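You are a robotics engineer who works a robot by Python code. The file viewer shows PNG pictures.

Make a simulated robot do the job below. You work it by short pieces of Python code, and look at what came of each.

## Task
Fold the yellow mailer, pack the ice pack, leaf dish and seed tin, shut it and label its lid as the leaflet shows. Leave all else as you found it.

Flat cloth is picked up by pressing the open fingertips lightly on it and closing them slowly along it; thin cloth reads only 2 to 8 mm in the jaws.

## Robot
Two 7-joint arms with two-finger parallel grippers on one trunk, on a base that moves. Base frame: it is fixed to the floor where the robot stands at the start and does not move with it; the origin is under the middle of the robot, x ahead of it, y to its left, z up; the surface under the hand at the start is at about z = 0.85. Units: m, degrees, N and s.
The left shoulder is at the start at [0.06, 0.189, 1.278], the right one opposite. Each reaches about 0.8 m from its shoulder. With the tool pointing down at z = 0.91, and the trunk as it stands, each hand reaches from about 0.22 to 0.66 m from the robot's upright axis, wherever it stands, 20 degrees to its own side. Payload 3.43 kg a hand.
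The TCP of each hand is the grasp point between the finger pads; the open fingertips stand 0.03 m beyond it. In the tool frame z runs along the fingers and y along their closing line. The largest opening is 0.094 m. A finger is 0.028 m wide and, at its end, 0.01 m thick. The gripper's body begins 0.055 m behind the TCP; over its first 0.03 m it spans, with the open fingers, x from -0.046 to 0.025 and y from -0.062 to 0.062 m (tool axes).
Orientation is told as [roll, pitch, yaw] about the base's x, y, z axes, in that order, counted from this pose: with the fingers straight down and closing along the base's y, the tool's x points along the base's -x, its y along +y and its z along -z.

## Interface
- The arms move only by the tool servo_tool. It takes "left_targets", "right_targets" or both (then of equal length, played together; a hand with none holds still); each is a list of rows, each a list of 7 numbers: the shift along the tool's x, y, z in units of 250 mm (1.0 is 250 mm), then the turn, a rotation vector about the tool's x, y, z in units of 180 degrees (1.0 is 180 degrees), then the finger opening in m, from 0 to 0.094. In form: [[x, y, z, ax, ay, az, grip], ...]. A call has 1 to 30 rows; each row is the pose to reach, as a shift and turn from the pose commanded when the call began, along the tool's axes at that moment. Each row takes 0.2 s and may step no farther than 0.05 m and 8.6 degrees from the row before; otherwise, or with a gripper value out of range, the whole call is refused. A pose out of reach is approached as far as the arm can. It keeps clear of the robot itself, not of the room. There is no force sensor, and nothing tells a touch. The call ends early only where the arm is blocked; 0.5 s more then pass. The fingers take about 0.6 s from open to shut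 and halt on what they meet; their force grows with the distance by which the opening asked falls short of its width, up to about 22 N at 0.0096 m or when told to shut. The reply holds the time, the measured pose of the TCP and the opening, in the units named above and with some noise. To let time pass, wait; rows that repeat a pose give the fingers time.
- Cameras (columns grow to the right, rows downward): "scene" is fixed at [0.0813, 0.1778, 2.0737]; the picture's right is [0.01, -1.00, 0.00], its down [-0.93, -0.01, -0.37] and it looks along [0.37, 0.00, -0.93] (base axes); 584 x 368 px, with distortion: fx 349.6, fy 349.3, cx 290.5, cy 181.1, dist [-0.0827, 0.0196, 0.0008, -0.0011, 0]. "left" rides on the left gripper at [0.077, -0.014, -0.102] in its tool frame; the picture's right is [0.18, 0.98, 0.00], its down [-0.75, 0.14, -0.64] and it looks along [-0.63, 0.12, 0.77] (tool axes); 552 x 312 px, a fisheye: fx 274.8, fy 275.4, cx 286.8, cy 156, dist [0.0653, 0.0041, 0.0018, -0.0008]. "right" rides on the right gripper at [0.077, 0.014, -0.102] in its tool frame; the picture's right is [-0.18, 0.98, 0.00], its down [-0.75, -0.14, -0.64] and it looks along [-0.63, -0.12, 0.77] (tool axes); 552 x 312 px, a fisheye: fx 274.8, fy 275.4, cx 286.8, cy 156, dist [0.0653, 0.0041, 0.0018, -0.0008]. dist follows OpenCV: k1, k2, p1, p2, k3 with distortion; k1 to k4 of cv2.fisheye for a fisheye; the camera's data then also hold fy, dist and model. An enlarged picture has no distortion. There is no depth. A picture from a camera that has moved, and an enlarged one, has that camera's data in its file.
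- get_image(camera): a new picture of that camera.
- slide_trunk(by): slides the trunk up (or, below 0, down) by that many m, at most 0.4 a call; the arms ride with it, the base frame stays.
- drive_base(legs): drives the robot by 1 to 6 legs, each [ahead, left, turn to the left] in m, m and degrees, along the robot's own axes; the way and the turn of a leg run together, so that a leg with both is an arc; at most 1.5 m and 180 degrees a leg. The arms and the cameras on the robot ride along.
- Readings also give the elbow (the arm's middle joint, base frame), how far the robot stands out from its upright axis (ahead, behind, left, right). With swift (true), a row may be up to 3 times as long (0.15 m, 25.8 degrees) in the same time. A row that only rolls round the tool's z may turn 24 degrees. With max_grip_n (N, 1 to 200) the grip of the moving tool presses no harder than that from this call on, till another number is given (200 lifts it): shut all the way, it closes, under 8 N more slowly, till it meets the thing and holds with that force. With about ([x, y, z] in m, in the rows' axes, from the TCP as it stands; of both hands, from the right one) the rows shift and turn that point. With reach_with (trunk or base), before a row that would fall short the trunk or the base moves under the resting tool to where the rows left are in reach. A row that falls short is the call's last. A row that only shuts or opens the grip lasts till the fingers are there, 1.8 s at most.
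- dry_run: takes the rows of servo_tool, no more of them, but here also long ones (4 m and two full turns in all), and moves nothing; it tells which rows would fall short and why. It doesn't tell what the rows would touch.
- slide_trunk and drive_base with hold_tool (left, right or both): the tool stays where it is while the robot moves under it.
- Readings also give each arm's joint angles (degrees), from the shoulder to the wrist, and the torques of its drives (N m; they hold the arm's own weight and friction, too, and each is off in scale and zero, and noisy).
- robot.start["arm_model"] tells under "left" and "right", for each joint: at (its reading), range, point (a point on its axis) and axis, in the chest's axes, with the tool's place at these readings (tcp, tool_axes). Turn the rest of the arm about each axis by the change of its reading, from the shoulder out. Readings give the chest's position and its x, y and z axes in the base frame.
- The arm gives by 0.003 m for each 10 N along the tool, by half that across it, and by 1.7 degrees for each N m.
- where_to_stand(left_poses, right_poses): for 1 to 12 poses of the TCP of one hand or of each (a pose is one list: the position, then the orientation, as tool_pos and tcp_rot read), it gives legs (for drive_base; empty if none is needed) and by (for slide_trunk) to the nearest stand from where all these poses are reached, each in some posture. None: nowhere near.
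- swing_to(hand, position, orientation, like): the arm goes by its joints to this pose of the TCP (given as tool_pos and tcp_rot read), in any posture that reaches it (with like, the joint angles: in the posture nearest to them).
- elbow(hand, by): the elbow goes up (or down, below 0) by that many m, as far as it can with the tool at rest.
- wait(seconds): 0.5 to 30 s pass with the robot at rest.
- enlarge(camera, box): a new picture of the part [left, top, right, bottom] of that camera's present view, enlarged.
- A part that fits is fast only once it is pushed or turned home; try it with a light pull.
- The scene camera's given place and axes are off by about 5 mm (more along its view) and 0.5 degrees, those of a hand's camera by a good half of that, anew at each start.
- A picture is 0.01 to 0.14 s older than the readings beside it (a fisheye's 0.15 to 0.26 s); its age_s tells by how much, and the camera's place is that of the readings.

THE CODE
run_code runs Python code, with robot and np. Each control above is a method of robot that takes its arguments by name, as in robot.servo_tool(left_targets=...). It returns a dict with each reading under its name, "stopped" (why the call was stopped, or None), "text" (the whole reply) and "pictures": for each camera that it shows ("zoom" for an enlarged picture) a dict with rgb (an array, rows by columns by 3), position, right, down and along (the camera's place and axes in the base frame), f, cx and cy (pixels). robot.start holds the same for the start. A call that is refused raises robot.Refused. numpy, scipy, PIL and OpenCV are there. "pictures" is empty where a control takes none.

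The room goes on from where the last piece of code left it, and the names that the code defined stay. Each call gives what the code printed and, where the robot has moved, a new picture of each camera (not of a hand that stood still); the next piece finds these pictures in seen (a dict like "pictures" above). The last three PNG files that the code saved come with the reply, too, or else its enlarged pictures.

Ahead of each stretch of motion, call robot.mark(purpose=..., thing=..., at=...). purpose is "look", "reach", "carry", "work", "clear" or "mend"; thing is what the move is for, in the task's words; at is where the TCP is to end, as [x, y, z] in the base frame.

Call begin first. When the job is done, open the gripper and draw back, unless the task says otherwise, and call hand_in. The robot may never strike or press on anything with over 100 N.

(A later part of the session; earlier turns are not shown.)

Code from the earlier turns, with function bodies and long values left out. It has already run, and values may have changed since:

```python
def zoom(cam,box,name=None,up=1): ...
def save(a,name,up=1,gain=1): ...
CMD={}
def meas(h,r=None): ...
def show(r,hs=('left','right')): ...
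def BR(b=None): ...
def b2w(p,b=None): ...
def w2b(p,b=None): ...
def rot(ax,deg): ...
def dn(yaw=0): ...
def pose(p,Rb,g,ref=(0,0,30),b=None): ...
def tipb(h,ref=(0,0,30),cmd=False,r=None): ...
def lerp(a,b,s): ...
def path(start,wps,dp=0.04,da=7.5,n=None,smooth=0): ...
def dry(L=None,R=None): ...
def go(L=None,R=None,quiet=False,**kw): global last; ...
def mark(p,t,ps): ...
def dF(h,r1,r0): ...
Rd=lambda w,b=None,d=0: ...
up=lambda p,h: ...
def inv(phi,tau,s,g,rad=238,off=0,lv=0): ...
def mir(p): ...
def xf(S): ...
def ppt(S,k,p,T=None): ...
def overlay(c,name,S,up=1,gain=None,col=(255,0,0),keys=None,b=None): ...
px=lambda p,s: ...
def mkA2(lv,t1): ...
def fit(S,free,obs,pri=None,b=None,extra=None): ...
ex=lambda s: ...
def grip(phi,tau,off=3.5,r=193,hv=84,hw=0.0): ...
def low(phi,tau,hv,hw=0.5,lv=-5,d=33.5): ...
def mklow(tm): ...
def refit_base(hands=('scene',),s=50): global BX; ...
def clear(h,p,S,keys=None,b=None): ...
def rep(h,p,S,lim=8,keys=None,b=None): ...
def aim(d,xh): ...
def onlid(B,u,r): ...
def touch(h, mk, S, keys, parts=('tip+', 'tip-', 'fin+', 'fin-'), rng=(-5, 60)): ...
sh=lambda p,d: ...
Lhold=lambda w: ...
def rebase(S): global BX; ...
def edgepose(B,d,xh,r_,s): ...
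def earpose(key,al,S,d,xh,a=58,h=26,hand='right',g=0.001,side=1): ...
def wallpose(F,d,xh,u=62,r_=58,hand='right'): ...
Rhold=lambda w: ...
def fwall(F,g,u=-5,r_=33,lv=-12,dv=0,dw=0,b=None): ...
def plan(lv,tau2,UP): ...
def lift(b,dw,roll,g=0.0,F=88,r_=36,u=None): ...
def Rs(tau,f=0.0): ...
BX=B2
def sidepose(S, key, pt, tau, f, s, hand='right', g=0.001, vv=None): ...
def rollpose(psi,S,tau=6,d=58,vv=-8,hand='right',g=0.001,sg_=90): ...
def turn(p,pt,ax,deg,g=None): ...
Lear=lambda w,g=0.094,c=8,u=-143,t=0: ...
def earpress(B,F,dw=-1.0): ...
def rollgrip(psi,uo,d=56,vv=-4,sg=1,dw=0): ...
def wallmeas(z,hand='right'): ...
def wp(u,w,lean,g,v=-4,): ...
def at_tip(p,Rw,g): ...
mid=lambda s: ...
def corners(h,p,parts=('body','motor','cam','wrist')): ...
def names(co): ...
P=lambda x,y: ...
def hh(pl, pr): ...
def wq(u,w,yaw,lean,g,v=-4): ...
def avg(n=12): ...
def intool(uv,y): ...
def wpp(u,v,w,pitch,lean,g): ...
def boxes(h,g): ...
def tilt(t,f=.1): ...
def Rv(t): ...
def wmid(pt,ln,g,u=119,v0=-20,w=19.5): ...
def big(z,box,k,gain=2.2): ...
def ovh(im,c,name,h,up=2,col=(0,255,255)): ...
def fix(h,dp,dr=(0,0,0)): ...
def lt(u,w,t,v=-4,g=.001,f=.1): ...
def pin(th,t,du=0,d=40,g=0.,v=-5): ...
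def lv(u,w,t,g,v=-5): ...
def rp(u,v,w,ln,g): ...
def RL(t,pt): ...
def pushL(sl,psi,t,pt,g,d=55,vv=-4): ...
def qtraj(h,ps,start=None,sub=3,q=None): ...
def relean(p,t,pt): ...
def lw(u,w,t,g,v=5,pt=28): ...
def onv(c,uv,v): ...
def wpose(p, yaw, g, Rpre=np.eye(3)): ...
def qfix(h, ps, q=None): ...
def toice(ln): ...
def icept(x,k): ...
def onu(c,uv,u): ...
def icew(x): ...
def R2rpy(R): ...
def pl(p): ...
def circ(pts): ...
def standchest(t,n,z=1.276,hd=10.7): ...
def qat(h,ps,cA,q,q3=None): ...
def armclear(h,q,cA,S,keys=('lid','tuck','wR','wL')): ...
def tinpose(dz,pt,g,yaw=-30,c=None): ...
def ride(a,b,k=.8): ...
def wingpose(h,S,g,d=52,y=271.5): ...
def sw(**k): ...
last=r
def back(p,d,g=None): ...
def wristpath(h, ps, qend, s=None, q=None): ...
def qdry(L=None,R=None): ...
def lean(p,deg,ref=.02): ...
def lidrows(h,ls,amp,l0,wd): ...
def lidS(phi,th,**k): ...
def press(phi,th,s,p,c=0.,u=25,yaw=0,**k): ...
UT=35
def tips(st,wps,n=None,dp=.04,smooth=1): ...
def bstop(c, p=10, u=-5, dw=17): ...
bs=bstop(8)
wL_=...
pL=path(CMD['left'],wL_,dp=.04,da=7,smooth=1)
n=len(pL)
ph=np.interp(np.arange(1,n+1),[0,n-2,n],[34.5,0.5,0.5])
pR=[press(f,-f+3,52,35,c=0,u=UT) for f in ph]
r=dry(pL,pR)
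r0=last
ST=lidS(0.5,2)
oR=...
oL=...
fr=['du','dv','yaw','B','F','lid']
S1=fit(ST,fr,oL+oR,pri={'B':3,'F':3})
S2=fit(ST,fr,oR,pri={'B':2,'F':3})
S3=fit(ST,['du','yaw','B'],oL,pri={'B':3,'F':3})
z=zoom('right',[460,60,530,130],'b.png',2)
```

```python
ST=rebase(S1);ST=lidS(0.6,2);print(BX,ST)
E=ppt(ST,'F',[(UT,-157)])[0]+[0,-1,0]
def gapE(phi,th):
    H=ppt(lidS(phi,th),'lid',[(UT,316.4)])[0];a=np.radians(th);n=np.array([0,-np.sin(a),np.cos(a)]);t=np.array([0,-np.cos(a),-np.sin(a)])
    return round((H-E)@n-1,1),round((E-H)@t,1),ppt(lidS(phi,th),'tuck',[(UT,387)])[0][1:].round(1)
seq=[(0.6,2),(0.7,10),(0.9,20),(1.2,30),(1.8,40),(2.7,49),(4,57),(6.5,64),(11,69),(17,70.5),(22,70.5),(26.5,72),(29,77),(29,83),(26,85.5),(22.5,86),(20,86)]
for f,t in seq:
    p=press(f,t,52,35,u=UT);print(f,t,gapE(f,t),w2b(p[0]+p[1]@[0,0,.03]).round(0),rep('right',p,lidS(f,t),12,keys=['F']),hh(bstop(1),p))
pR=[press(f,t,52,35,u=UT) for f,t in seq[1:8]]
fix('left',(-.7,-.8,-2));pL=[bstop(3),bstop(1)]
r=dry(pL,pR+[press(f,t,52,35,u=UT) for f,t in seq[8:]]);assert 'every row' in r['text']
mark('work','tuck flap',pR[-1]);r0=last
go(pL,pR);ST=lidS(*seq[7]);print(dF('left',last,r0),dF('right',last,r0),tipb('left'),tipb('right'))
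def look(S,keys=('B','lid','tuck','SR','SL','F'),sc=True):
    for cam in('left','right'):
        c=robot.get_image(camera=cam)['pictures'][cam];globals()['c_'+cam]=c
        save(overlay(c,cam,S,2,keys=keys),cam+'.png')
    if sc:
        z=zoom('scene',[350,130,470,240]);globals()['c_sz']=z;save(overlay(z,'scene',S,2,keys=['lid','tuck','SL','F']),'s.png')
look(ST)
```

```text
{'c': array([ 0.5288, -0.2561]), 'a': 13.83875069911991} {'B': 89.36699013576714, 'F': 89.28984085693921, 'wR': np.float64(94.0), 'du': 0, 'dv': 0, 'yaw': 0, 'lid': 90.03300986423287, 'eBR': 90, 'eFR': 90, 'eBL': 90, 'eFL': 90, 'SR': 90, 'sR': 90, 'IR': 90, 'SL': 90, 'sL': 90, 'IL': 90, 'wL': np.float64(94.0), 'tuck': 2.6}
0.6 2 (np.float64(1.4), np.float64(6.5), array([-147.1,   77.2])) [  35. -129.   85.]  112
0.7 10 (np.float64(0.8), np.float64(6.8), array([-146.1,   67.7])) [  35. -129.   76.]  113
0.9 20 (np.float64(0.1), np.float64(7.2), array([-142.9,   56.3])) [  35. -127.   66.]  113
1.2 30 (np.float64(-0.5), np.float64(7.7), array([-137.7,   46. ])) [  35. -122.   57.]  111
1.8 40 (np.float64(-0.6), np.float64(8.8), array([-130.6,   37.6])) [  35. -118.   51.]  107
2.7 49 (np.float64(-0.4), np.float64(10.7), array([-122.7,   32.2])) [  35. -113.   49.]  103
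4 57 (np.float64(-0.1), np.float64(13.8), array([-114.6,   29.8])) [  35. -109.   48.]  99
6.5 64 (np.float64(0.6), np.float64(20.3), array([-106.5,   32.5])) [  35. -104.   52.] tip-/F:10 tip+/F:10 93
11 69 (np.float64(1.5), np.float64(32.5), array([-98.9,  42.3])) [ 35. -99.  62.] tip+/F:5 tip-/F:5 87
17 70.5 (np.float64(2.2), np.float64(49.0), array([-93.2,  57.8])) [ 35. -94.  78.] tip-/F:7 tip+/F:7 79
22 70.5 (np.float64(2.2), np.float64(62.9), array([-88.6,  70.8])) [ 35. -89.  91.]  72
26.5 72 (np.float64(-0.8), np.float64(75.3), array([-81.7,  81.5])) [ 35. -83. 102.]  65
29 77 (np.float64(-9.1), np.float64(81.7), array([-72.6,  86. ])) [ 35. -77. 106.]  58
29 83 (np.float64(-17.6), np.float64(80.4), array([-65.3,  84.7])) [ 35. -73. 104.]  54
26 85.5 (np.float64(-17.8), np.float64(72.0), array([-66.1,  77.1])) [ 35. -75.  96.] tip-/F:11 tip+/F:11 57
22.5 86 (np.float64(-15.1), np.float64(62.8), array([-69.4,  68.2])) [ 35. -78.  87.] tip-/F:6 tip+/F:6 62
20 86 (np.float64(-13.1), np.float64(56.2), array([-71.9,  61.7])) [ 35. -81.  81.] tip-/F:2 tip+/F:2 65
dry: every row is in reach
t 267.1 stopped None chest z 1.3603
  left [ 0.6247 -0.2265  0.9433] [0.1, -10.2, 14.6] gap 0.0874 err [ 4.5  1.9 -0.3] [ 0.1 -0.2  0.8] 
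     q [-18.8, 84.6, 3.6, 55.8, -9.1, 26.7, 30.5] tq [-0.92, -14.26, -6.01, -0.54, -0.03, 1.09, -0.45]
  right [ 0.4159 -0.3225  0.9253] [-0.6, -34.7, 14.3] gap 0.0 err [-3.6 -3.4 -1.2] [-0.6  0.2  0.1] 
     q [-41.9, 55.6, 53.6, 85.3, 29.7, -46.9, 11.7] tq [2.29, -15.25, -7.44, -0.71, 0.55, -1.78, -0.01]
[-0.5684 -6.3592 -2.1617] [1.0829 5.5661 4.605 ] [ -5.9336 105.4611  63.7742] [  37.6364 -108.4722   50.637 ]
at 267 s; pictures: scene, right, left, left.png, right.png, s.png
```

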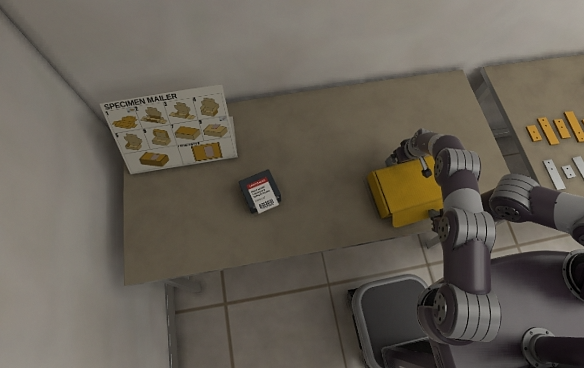

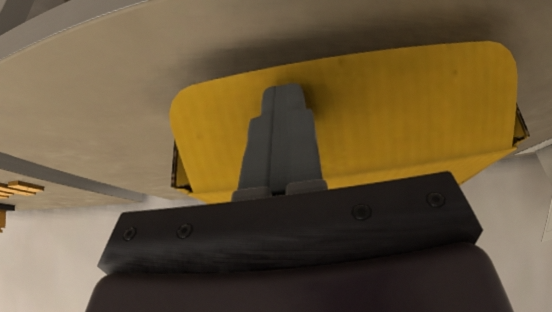

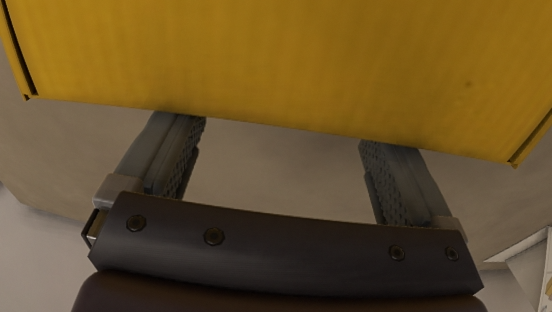

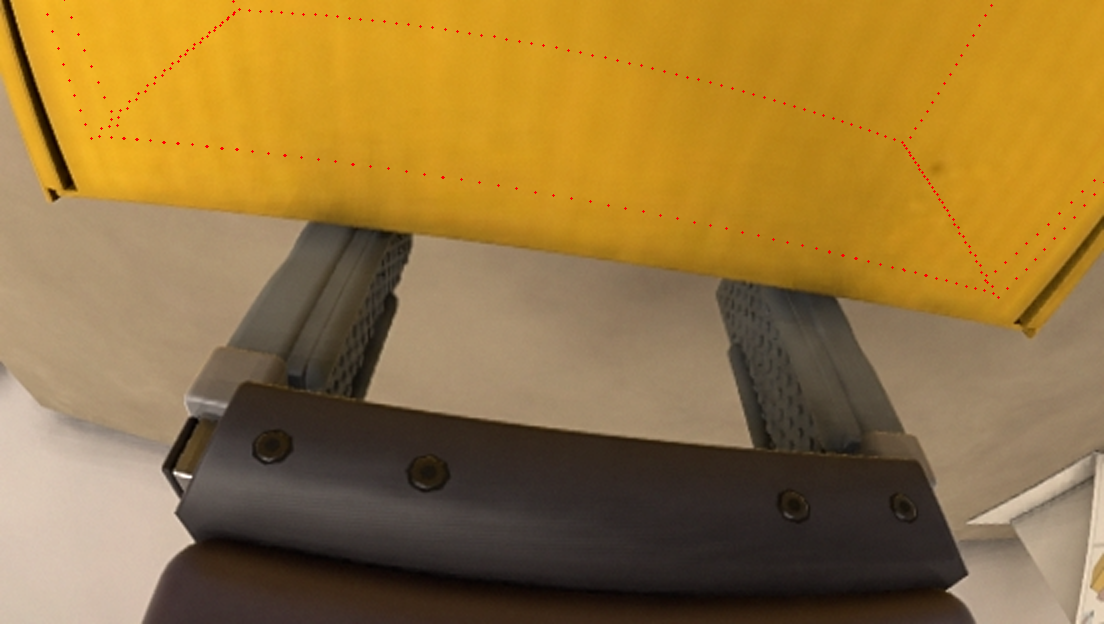

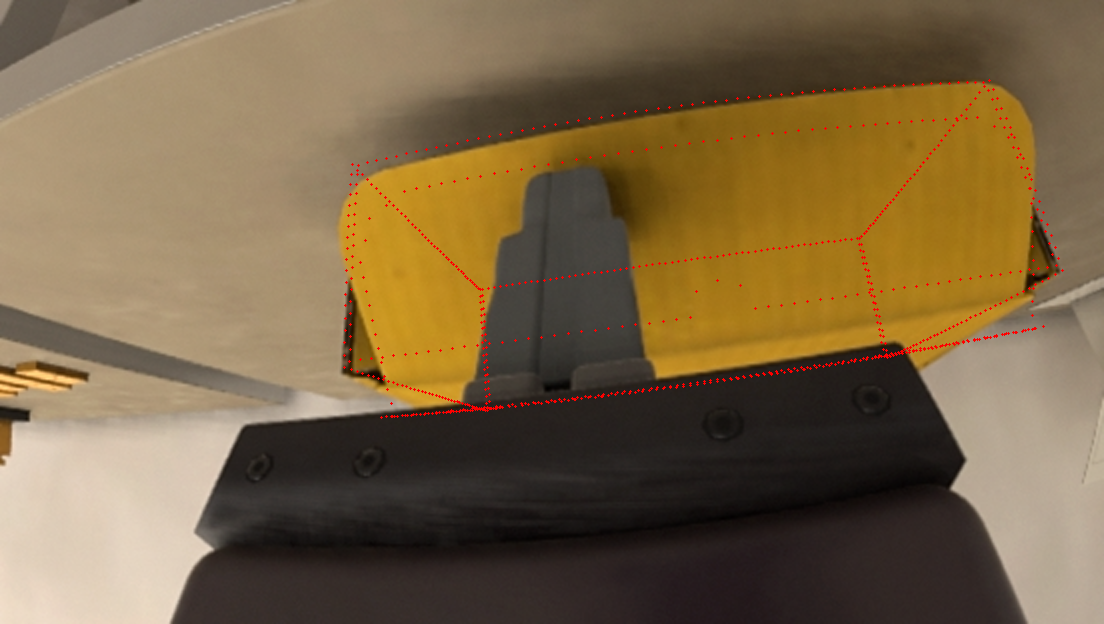

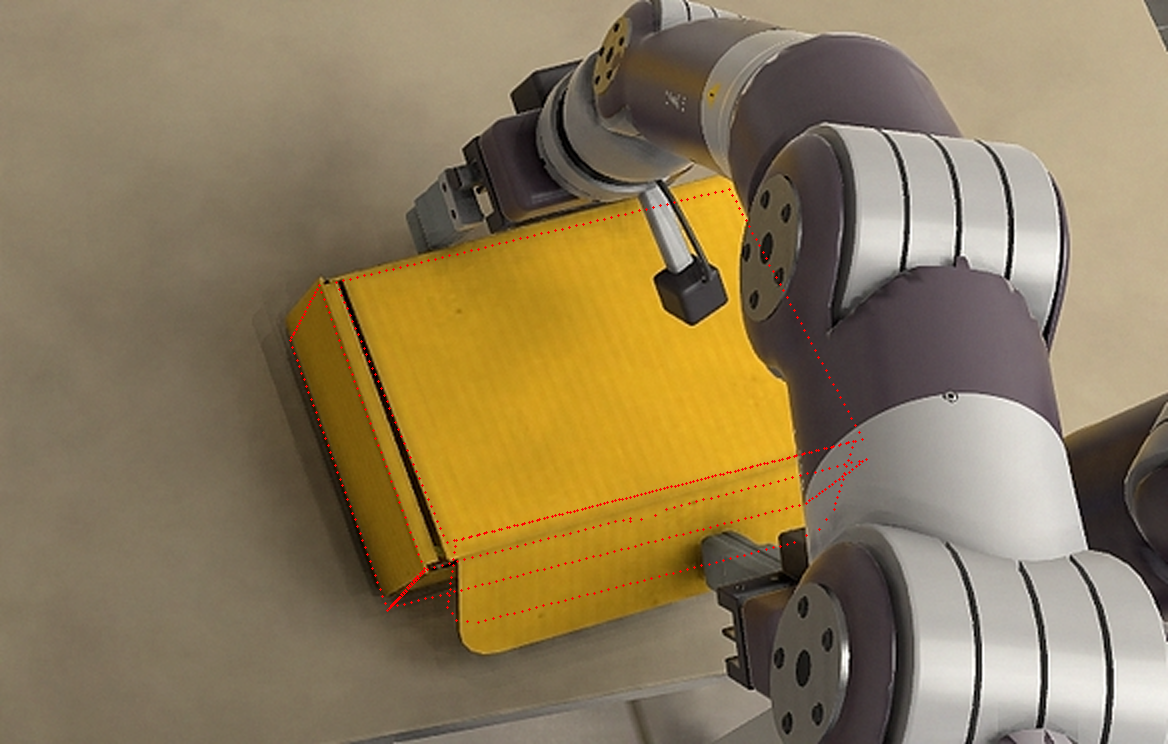

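```python
zs=c_sz
oR=[(c_right,'right',P(347,371),'F',(122,-157)),(c_right,'right',P(1050,274),'F',(-122,-157)),(c_right,'right',P(1026,298),'lid',(-109,316.4)),(c_right,'right',P(380,171),'tuck',(90,387)),(c_right,'right',P(985,82),'tuck',(-90,387))]
oL=[(c_left,'left',P(76,190),'lid',(114,158)),(c_left,'left',P(1016,322),'lid',(-114,158)),(c_left,'left',P(54,192),'B',(122,158)),(c_left,'left',P(1031,328),'B',(-122,158))]
oS=[(zs,'scene',P(385,597),'base',(-125,-82,0)),(zs,'scene',P(287,320),'base',(-125,82,0)),(zs,'scene',P(322,277),'SL',(-202,82)),(zs,'scene',P(427,571),'SL',(-202,-82)),(zs,'scene',P(457,558),'lid',(-109,316.4)),(zs,'scene',P(492,654),'tuck',(-90,387))]
S0=sw(pv=-81,lid=90,tuck=50,pitch=5)
S1=fit(S0,['du','dv','yaw','pitch','B','F','lid','tuck'],oL+oR+oS,pri={'B':2,'F':2})
print('hinge',ppt(S1,'lid',[(0,158)]).round(1),'crease',ppt(S1,'lid',[(UT,316.4)]).round(1),'wall',ppt(S1,'F',[(UT,-157)]).round(1),'tip',ppt(S1,'tuck',[(UT,387)]).round(1),'feet',ppt(S1,'base',[(0,-81,0),(0,81,0)]).round(1))
print(rep('left',(*meas('left'),.088),S1,8),'|',rep('right',(*meas('right'),0),S1,8))
save(overlay(c_right,'right',S1,2,keys=['lid','tuck','F']),'a.png');save(overlay(zs,'scene',S1,2,keys=['lid','tuck','SL']),'b.png')
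```

```text
{'du': 2.3, 'dv': 10.2, 'yaw': 1.3, 'pitch': 6.7, 'B': 91.2, 'F': 91.1, 'lid': 85.7, 'tuck': 49.9} res [2.  1.4 2.1 1.2 3.3 2.7 0.8 1.8 1.4 0.2 0.8 1.8 1.2 2.1 2.1]
hinge [[-1.2 79.6 96.1]] crease [[ 37.5 -77.7  86.2]] wall [[ 37.5 -77.3  76.6]] tip [[  38.4 -119.6   29.5]] feet [[  2.3 -70.7   0. ]
 [ -1.5  90.2  18.8]]
fin-/lid:4 fin-/B:4 tip-/B:5 fin+/lid:5 fin+/B:5 tip+/B:6 | tip+/tuck:-1 tip-/tuck:-1
at 267 s; pictures: a.png, b.png
```

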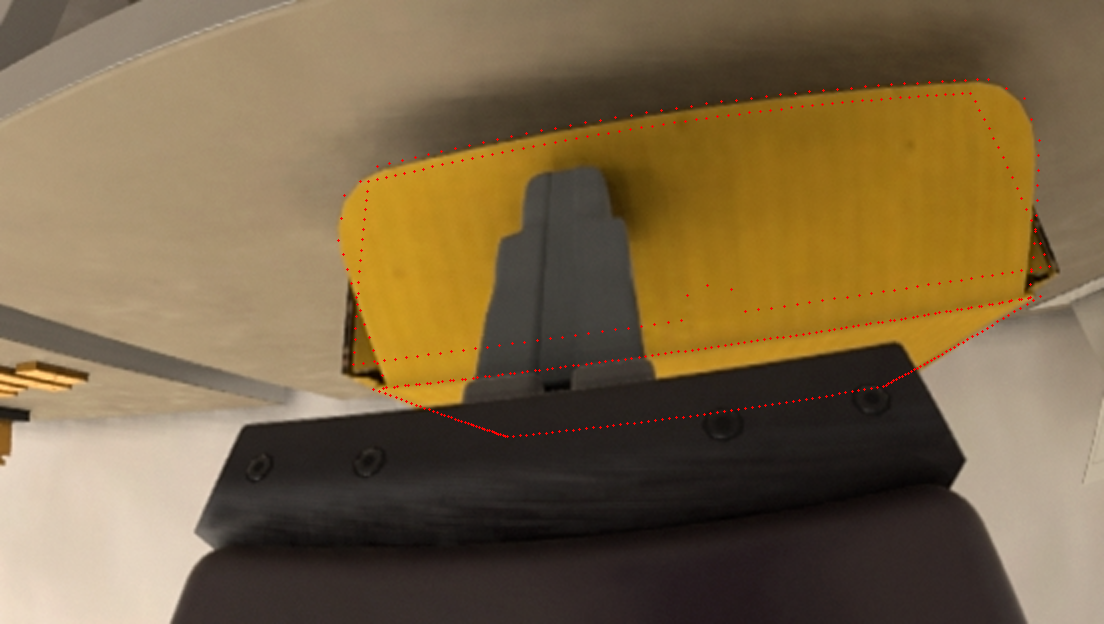

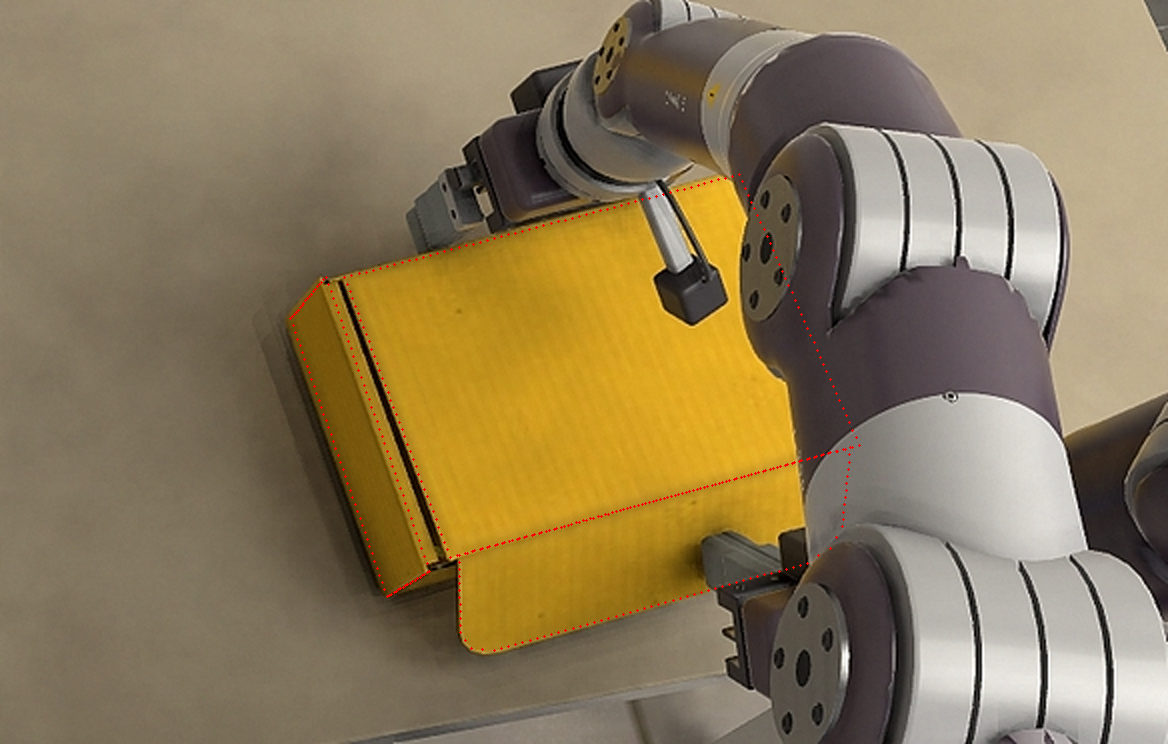

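```python
Hc=b2w(np.array([-5,81.,96.]));uax=BR()[:,0]
c0=CMD['left']
pL=[up(turn(c0,Hc,uax,-5*s),-.0185*s) for s in(.25,.5,.75,1)]
r=dry(L=pL);assert 'every row' in r['text']
mark('mend','mailer',pL[-1]);r1=last
go(L=pL);show(last,['right']);print(dF('left',last,r0),dF('right',last,r0),tipb('left'),tipb('right'))
ST=sw(B=91,F=91,du=0,dv=-.5,yaw=1.3);ST=lidS(3,53.5)
look(ST)
```

```text
dry: every row is in reach
t 268.2 stopped None chest z 1.3605
  left [ 0.6255 -0.2284  0.9271] [0.0, -5.4, 14.6] gap 0.0875 err [5.5 0.1 3.3] [ 0.1 -0.4  0.8] 
     q [-18.1, 92.7, -0.5, 46.6, -3.4, 36.1, 24.7] tq [-1.62, -12.74, -4.92, 0.66, -0.02, 1.88, -0.41]
t 268.2 stopped None chest z 1.3605
  right [ 0.4164 -0.323   0.9257] [-0.6, -35.0, 14.3] gap 0.0 err [-3.1 -3.9 -0.8] [-0.5 -0.1  0.1] 
     q [-42.0, 55.5, 53.6, 85.4, 29.8, -47.1, 11.8] tq [2.12, -14.46, -7.09, -0.59, 0.31, -1.4, 0.01]
[-1.4645 -9.5234 -1.7403] [0.1755 5.3591 1.6822] [ -3.812  103.295   47.2331] [  38.2405 -107.9774   51.1268]
at 268 s; pictures: scene, left, left.png, right.png, s.png
```

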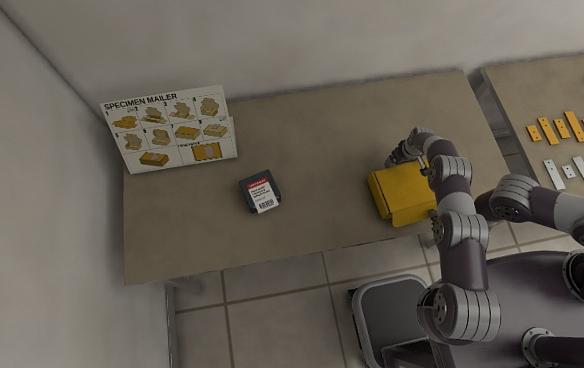

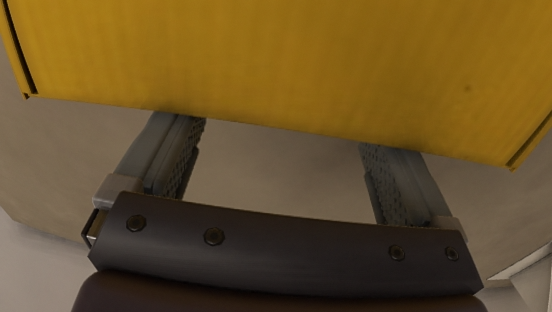

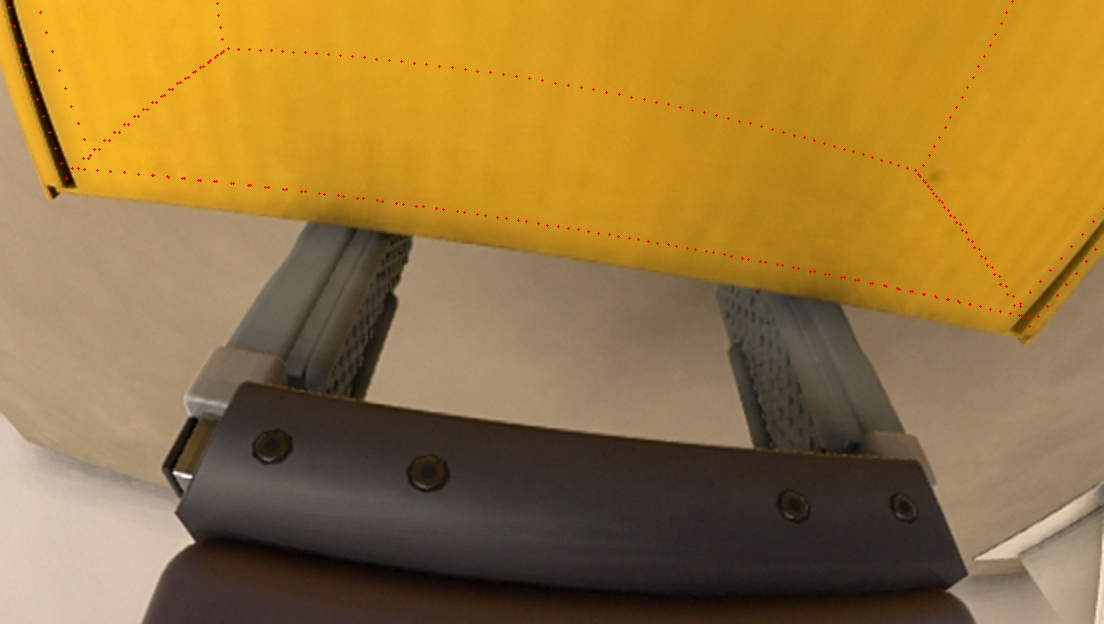

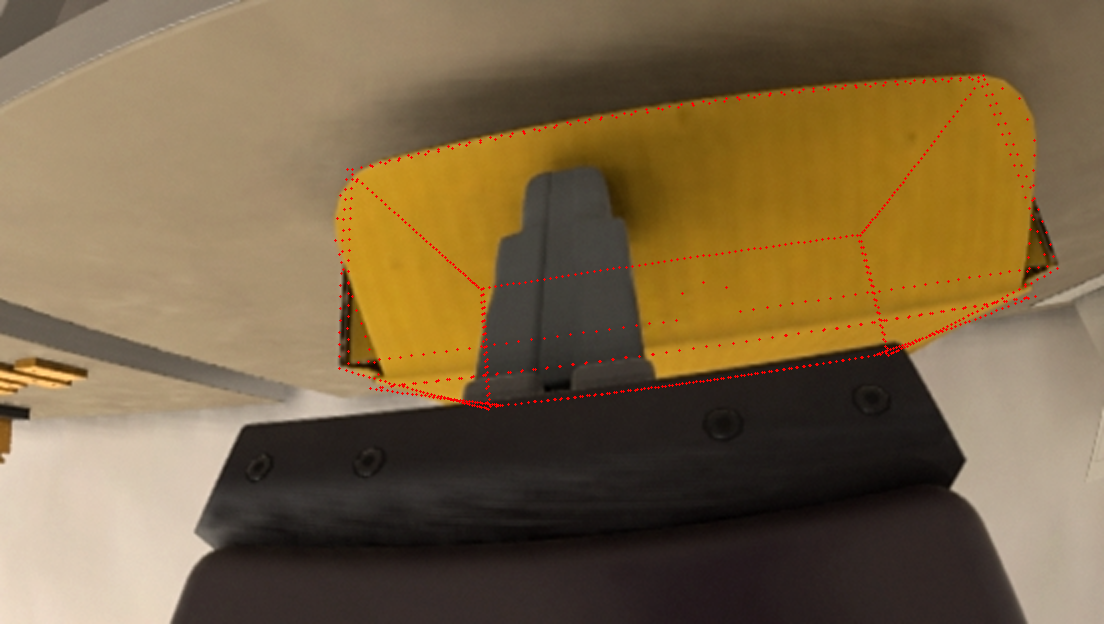

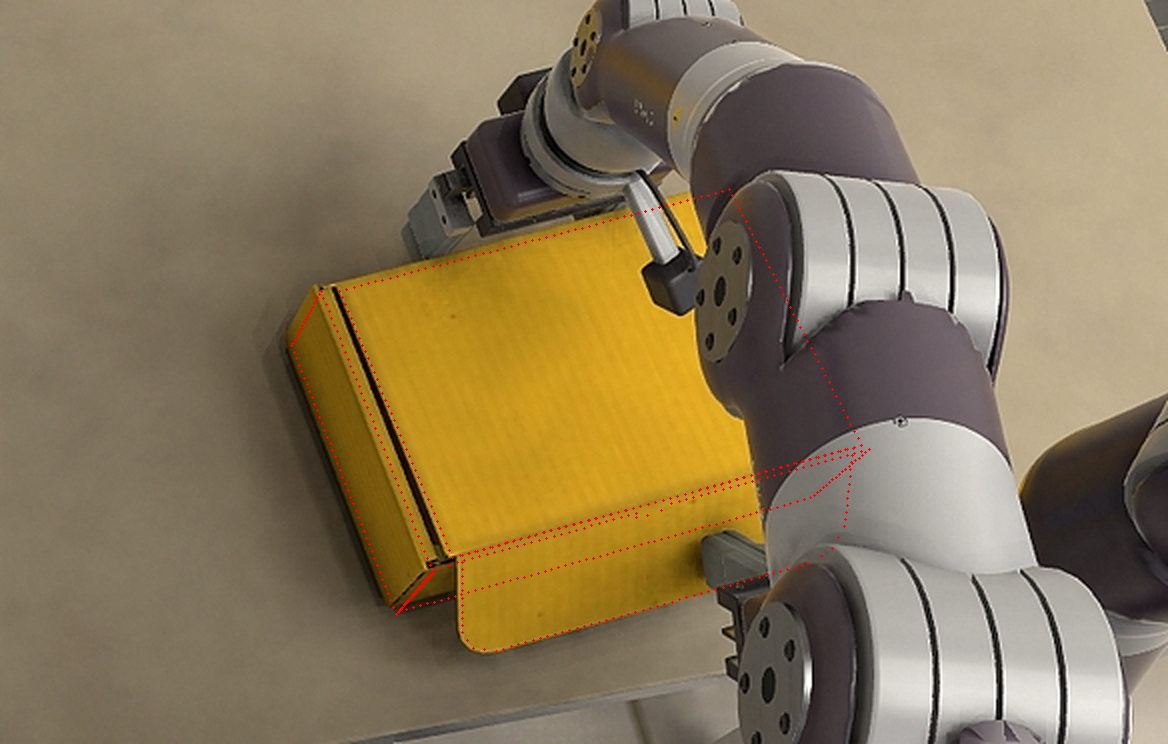

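```python
oR=[(c_right,'right',P(345,364),'F',(122,-157)),(c_right,'right',P(1048,267),'F',(-122,-157)),(c_right,'right',P(1023,286),'lid',(-109,316.4)),(c_right,'right',P(380,376),'lid',(109,316.4)),(c_right,'right',P(378,163),'tuck',(90,387)),(c_right,'right',P(985,75),'tuck',(-90,387))]
oL=[(c_left,'left',P(76,187),'lid',(114,158)),(c_left,'left',P(1012,330),'lid',(-114,158)),(c_left,'left',P(54,190),'B',(122,158)),(c_left,'left',P(1026,336),'B',(-122,158))]
zs=c_sz;oS=[(zs,'scene',P(392,606),'base',(-125,-82,0)),(zs,'scene',P(286,338),'base',(-125,82,0)),(zs,'scene',P(316,286),'SL',(-202,82)),(zs,'scene',P(426,568),'SL',(-202,-82)),(zs,'scene',P(456,557),'lid',(-109,316.4)),(zs,'scene',P(490,653),'tuck',(-90,387))]
S1=fit(sw(pv=-81,pitch=0),['du','dv','yaw','pitch','B','F','lid','tuck'],oL+oR+oS,pri={'B':2,'F':2})
print('hinge',ppt(S1,'lid',[(0,158)]).round(1),'crease',ppt(S1,'lid',[(UT,316.4)]).round(1),'wall',ppt(S1,'F',[(UT,-157)]).round(1),'tip',ppt(S1,'tuck',[(UT,387)]).round(1),'feet',ppt(S1,'base',[(0,-81,0),(0,81,0)]).round(1))
H=ppt(S1,'lid',[(UT,316.4)])[0];T=ppt(S1,'tuck',[(UT,387)])[0];t=(T-H)/70.6;print('theta',np.degrees(np.arctan2(-t[2],-t[1])),'s',(tipb('right')-H)@t,(tipb('right',cmd=True)-H)@t,tipb('right',cmd=True))
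print(rep('left',(*meas('left'),.088),S1,8),'|',rep('right',(*meas('right'),0),S1,8))
```

```text
{'du': 2.5, 'dv': 3.4, 'yaw': 1.0, 'pitch': 1.8, 'B': 91.0, 'F': 89.6, 'lid': 87.2, 'tuck': 52.0} res [2.1 0.8 2.2 1.7 1.5 0.6 1.3 1.9 1.8 0.7 1.9 1.7 2.9 1.7 1.6 1.2]
hinge [[-0.1 80.5 82.9]] crease [[ 37.5 -77.3  82.9]] wall [[ 37.5 -79.8  76.9]] tip [[  38.2 -120.7   27.2]] feet [[  2.5 -77.6   0. ]
 [ -0.2  84.3   5. ]]
theta 52.03354262325935 s 43.95197410716307 40.82553422289925 [  35.     -104.0334   51.9729]
fin-/lid:4 fin-/B:4 fin+/B:5 fin+/lid:5 tip-/B:5 tip+/B:5 | tip+/tuck:-0 tip-/tuck:-0
at 268 s; pictures: none, as the robot has not moved
```

```python
ST=sw(du=1,dv=0.1,yaw=1,pitch=0,B=90.5,F=89.6);ST.pop('pv',None);ST=rebase(ST)
E=ppt(ST,'F',[(UT,-157)])[0]+[0,-1,0]
print(tipb('right',cmd=True))
seq=[(2.2,60,45),(2.8,66,46),(4.5,71,46),(8,74,46),(12,75,46)]
pR=[press(f,t,s,35,c=-3.5,u=UT) for f,t,s in seq]
for (f,t,s),p in zip(seq,pR): print(f,t,gapE(f,t),w2b(p[0]+p[1]@[0,0,.03]).round(0),rep('right',p,lidS(f,t),12,keys=['F']),hh(CMD['left'],p))
pL=[up(CMD['left'],-.003),up(CMD['left'],-.005)]
r=dry(pL,pR);assert 'every row' in r['text']
mark('work','tuck flap',pR[-1])
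go(pL,pR);ST=lidS(12,75);print(dF('left',last,r0),dF('right',last,r0),tipb('left'),tipb('right'))
look(ST)
```

```text
[  30.7638 -104.6986   51.9729]
2.2 60 (np.float64(-1.4), np.float64(8.4), array([-113.3,   22.9])) [  35. -102.   46.] tip-/F:9 tip+/F:9 97
2.8 66 (np.float64(-1.7), np.float64(9.9), array([-106.6,   21.2])) [  35. -100.   45.] tip-/F:6 tip+/F:6 94
4.5 71 (np.float64(-1.3), np.float64(14.3), array([-100.6,   23.7])) [ 35. -96.  48.] tip+/F:3 tip-/F:3 91
8 74 (np.float64(-0.4), np.float64(23.8), array([-96. ,  32.2])) [ 35. -94.  57.] tip+/F:-0 tip-/F:-0 87
12 75 (np.float64(0.1), np.float64(34.8), array([-92.9,  42.7])) [ 35. -91.  68.] tip+/F:-2 tip-/F:-2 84
dry: every row is in reach
t 269.7 stopped None chest z 1.3604
  left [ 0.6255 -0.2292  0.9202] [0.1, -5.0, 14.8] gap 0.0874 err [ 5.5 -0.7  1.4] [0.1 0.  1. ] 
     q [-18.1, 95.1, -1.4, 43.9, -3.4, 37.7, 24.9] tq [-1.98, -12.94, -5.49, -0.54, 0.08, 2.05, -0.6]
  right [ 0.4288 -0.325   0.9413] [-0.5, -34.6, 15.1] gap 0.0 err [-4.9 -5.  -1. ] [-0.5  0.3 -0. ] 
     q [-38.7, 52.1, 53.3, 87.7, 26.9, -46.1, 9.8] tq [1.65, -15.41, -8.22, -1.53, 0.39, -2.04, -0.04]
[ -1.3207 -10.3114   0.1684] [0.1729 6.468  4.3214] [ -3.713  102.8622  40.3142] [ 38.7521 -97.3913  66.6068]
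at 270 s; pictures: scene, right, left, left.png, right.png, s.png
```

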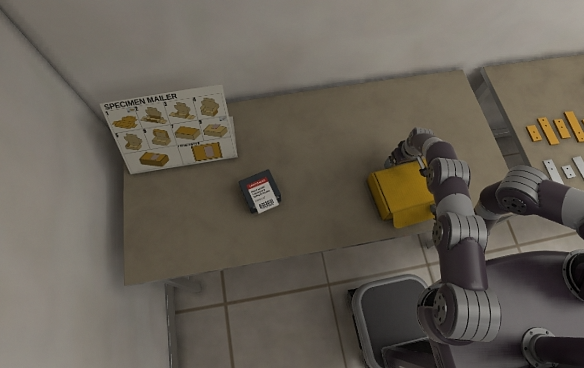

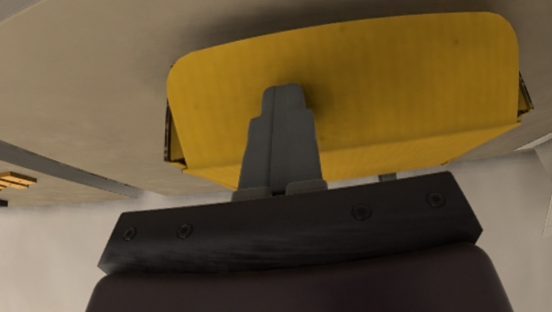

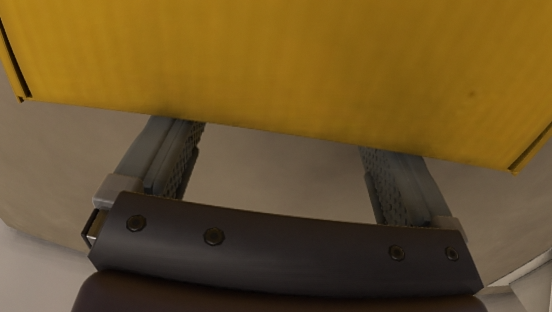

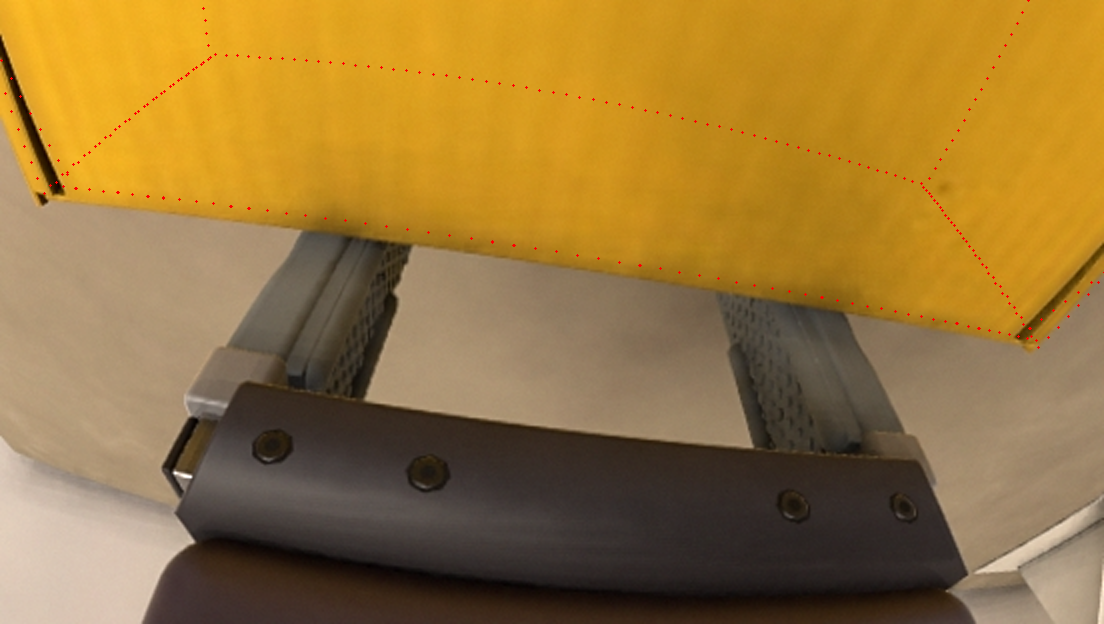

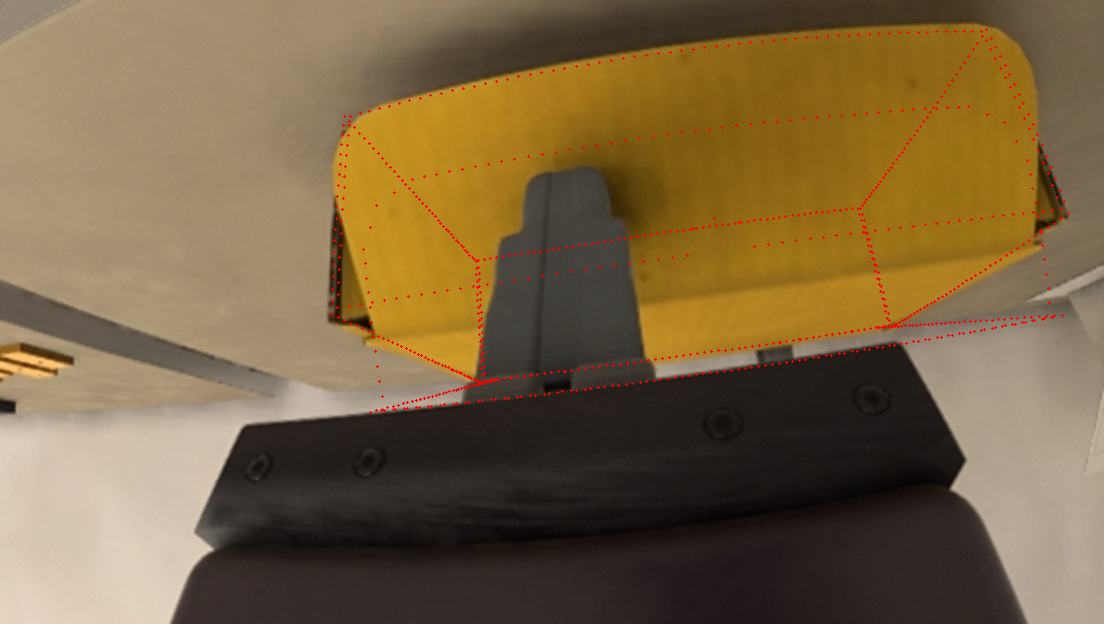

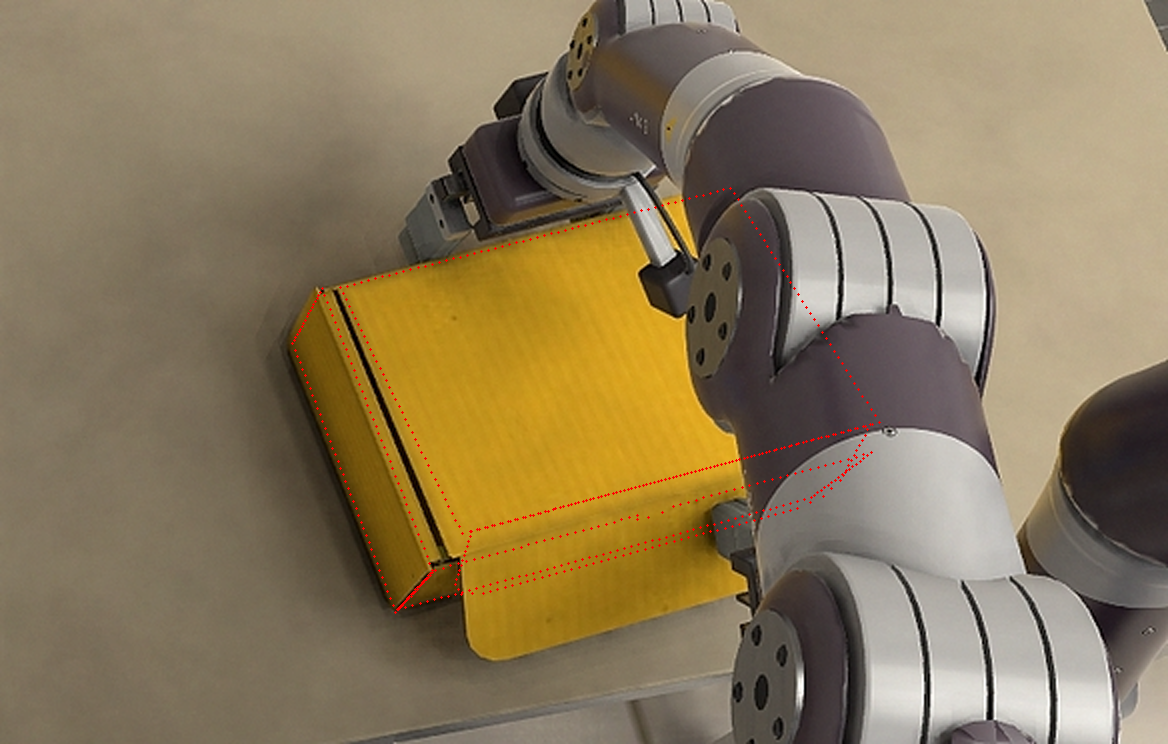

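```python
oR=[(c_right,'right',P(335,318),'F',(122,-157)),(c_right,'right',P(1060,217),'F',(-122,-157)),(c_right,'right',P(1035,240),'lid',(-109,316.4)),(c_right,'right',P(374,336),'lid',(109,316.4)),(c_right,'right',P(376,106),'tuck',(90,387)),(c_right,'right',P(985,24),'tuck',(-90,387))]
oL=[(c_left,'left',P(65,194),'lid',(114,158)),(c_left,'left',P(1016,338),'lid',(-114,158)),(c_left,'left',P(43,198),'B',(122,158)),(c_left,'left',P(1030,344),'B',(-122,158))]
zs=c_sz;oS=[(zs,'scene',P(394,610),'base',(-125,-82,0)),(zs,'scene',P(289,343),'base',(-125,82,0)),(zs,'scene',P(318,289),'SL',(-202,82)),(zs,'scene',P(431,570),'SL',(-202,-82)),(zs,'scene',P(460,557),'lid',(-109,316.4)),(zs,'scene',P(498,660),'tuck',(-90,387))]
S1=fit(lidS(2,48),['du','dv','yaw','B','F','lid','tuck'],oL+oR+oS,pri={'B':2,'F':2})
def state(S,u=None):
    u=UT if u is None else u
    H0=ppt(S,'lid',[(u,158)])[0];H=ppt(S,'lid',[(u,316.4)])[0];T=ppt(S,'tuck',[(u,387)])[0];t=(T-H)/70.6;l=(H-H0)/158.4
    print('hinge',H0.round(1),'crease',H.round(1),'tip',T.round(1),'wall',ppt(S,'F',[(u,-157)])[0].round(1),'phi %.1f theta %.1f s %.1f'%(np.degrees(np.arcsin(l[2])),np.degrees(np.arctan2(-t[2],-t[1])),(tipb('right')-H)@t))
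state(S1)
def paddle(phi,th,p=12,e=9,c=0.):
    # the flap's free edge rests on the fingers' far side, e mm above their end
    T=ppt(lidS(phi,th),'tuck',[(UT,387)])[0];Rb=rot('u',p)@dn(0);x,z=Rb[:,0],Rb[:,2]
    return pose(T+(15+c)*x+e*z,Rb,0.)
ST=rebase(S1)
s0=[press(2,49,s,p,c=c,u=UT) for s,p,c in[(38,30,-4),(52,25,-3),(64,20,-2.5),(74,16,-2)]]+[paddle(2,48,13,4,-1),paddle(2,48,12,9,-2)]
s1=[(6,50),(12,52),(17,55),(22,59),(27,64),(31,70),(33.5,76),(34.5,81)]
p1=[paddle(f,t,12,9,-3) for f,t in s1]
for p in s0: print(w2b(p[0]+p[1]@[0,0,.03]).round(0),rep('right',p,lidS(2,48),12),hh(CMD['left'],p))
for p,(f,t) in zip(p1,s1): print(w2b(p[0]+p[1]@[0,0,.03]).round(0),rep('right',p,lidS(f,t),12),hh(CMD['left'],p),'| L',rep('left',CMD['left'],lidS(f,t),15,keys=['lid','tuck']))
r=dry(R=s0+p1);print(qfix('right',s0+p1).round(0)[::2])
```

```text
{'du': 0.0, 'dv': 1.3, 'yaw': 0.3, 'B': 91.0, 'F': 90.1, 'lid': 86.1, 'tuck': 53.5} res [2.7 0.7 2.7 1.9 3.2 2.3 0.9 1.4 3.1 3.5 0.5 0.6 2.  1.3 3.2 4.9]
hinge [35.  81.1 78. ] crease [ 35.7 -77.1  86. ] tip [  35.9 -121.9   31.5] wall [ 35.7 -79.4  77. ] phi 2.9 theta 50.6 s 27.9
[  35. -104.   55.] tip+/tuck:-5 tip-/tuck:-5 tip-/F:10 tip+/F:10 87
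[  35. -115.   46.] tip-/tuck:-4 tip+/tuck:-4 90
[  35. -124.   38.] tip-/tuck:-3 tip+/tuck:-3 91
[  35. -131.   31.] tip-/tuck:-4 tip+/tuck:-4 92
[  35. -139.   24.] tip-/tuck:-1 tip+/tuck:-1 96
[  35. -137.   20.] tip+/tuck:-2 tip-/tuck:-2 fin+/tuck:8 fin-/tuck:8 94
[  35. -133.   29.] tip+/tuck:-3 tip-/tuck:-3 fin-/tuck:7 fin+/tuck:7 88 | L fin-/lid:-3 fin+/lid:-1
[  35. -129.   44.] tip+/tuck:-3 tip-/tuck:-3 fin+/tuck:7 fin-/tuck:7 81 | L fin-/lid:-3 fin+/lid:-1
[  35. -122.   55.] tip+/tuck:-3 tip-/tuck:-3 fin-/tuck:6 fin+/tuck:6 74 | L fin-/lid:-3 fin+/lid:-1 car-/lid:14
[  35. -113.   66.] tip-/tuck:-3 tip+/tuck:-3 fin+/tuck:6 fin-/tuck:6 64 | L fin-/lid:-3 fin+/lid:-1 car-/lid:13 car+/lid:14
[  35. -102.   75.] tip+/tuck:-3 tip-/tuck:-3 fin+/tuck:5 fin-/tuck:5 tip+/F:7 tip-/F:7 53 | L fin-/lid:-3 fin+/lid:-1 car-/lid:12 car+/lid:14 cam/lid:14
[ 35. -90.  82.] tip-/tuck:-3 tip+/tuck:-3 fin-/tuck:4 fin+/tuck:4 tip+/F:6 tip-/F:6 40 | L fin-/lid:-3 fin+/lid:-1 cam/lid:6 car-/lid:12 car+/lid:13
[ 35. -79.  86.] tip-/tuck:-3 tip+/tuck:-3 fin+/tuck:3 fin-/tuck:3 tip+/F:7 tip-/F:7 29 | L fin-/lid:-3 fin+/lid:-1 cam/lid:0 car-/lid:11 car+/lid:12
[ 35. -72.  87.] tip+/tuck:-3 tip-/tuck:-3 fin+/tuck:2 fin-/tuck:2 tip+/F:7 tip-/F:7 22 | L fin-/lid:-3 cam/lid:-2 fin+/lid:-1 car-/lid:11 car+/lid:12
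dry: every row is in reach
[[-37.  52.  53.  85.  25. -39.   9.]
 [-35.  52.  53.  82.  23. -27.   9.]
 [-34.  54.  53.  78.  21. -18.   9.]
 [-33.  52.  53.  78.  22. -15.   6.]
 [-32.  47.  53.  80.  26. -13.   2.]
 [-30.  43.  53.  80.  36.  -9. -10.]
 [-29.  42.  53.  76.  62.  -6. -38.]]
at 270 s; pictures: scene
```

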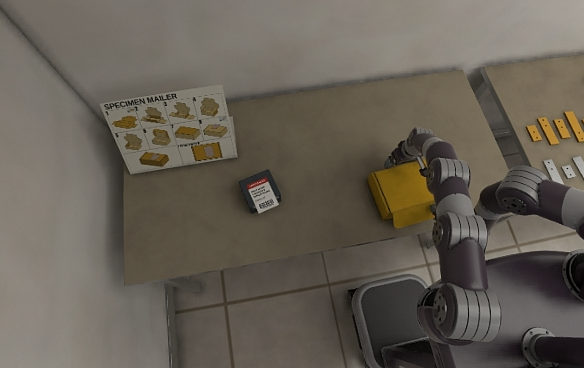

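```python
c0=CMD['left'];Hc=b2w(np.array([-5,81.,78.]));vax=BR()[:,1]
sh=lambda p,d:(p[0]+BR()@np.array(d,float)/1000,p[1],p[2])
l1=turn(back(c0,11),Hc,BR()[:,0],-2.5)
pL=[sh(c0,[0,3,0]),sh(c0,[0,6.5,0]),sh(lerp(c0,l1,.5),[0,7,0]),sh(l1,[0,7,0]),sh(l1,[0,4.5,0]),sh(l1,[0,2.5,0])]
s0=[press(2.5,50,s,p,c=c,u=UT) for s,p,c in[(38,30,-3.5),(52,25,-2.5),(64,20,-2),(75,16,-1.5)]]+[paddle(2.5,49,13,4,-1),paddle(2.5,49,12,9,-2)]
print(rep('left',pL[-1],lidS(34.5,81),15,keys=['lid','tuck']),hh(pL[-1],p1[-1]))
r=dry(pL,s0);assert 'every row' in r['text']
mark('mend','tuck flap',s0[-1])
go(pL,s0);ST=lidS(2.5,49);print(dF('left',last,r0),dF('right',last,r0),tipb('left'),tipb('right'))
look(ST)
```

```text
fin-/lid:-0 fin+/lid:2 tip-/lid:7 tip+/lid:8 cam/lid:14 29
dry: every row is in reach
t 271.3 stopped None chest z 1.3614
  left [ 0.6235 -0.227   0.9297] [0.1, -2.5, 14.3] gap 0.0874 err [2.  1.1 0.4] [0.1 0.  0.5] 
     q [-17.6, 95.3, -2.5, 42.7, -1.5, 42.2, 22.3] tq [-0.48, -16.42, -8.18, -3.12, -0.05, 0.52, -0.19]
  right [ 0.4034 -0.333   0.8979] [-0.3, -11.9, 15.2] gap 0.0 err [ 0.5 -3.8 -1.6] [-0.3  0.   0. ] 
     q [-33.3, 57.6, 46.6, 83.0, 19.4, -18.7, 9.8] tq [1.05, -14.98, -6.83, 0.02, -0.01, -0.86, 0.07]
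[-0.4606 -3.5876  0.2526] [-1.1126  0.7771  8.9258] [-6.2856 98.9113 49.7286] [  38.9423 -136.317    18.5451]
at 271 s; pictures: scene, right, left, left.png, right.png, s.png
```

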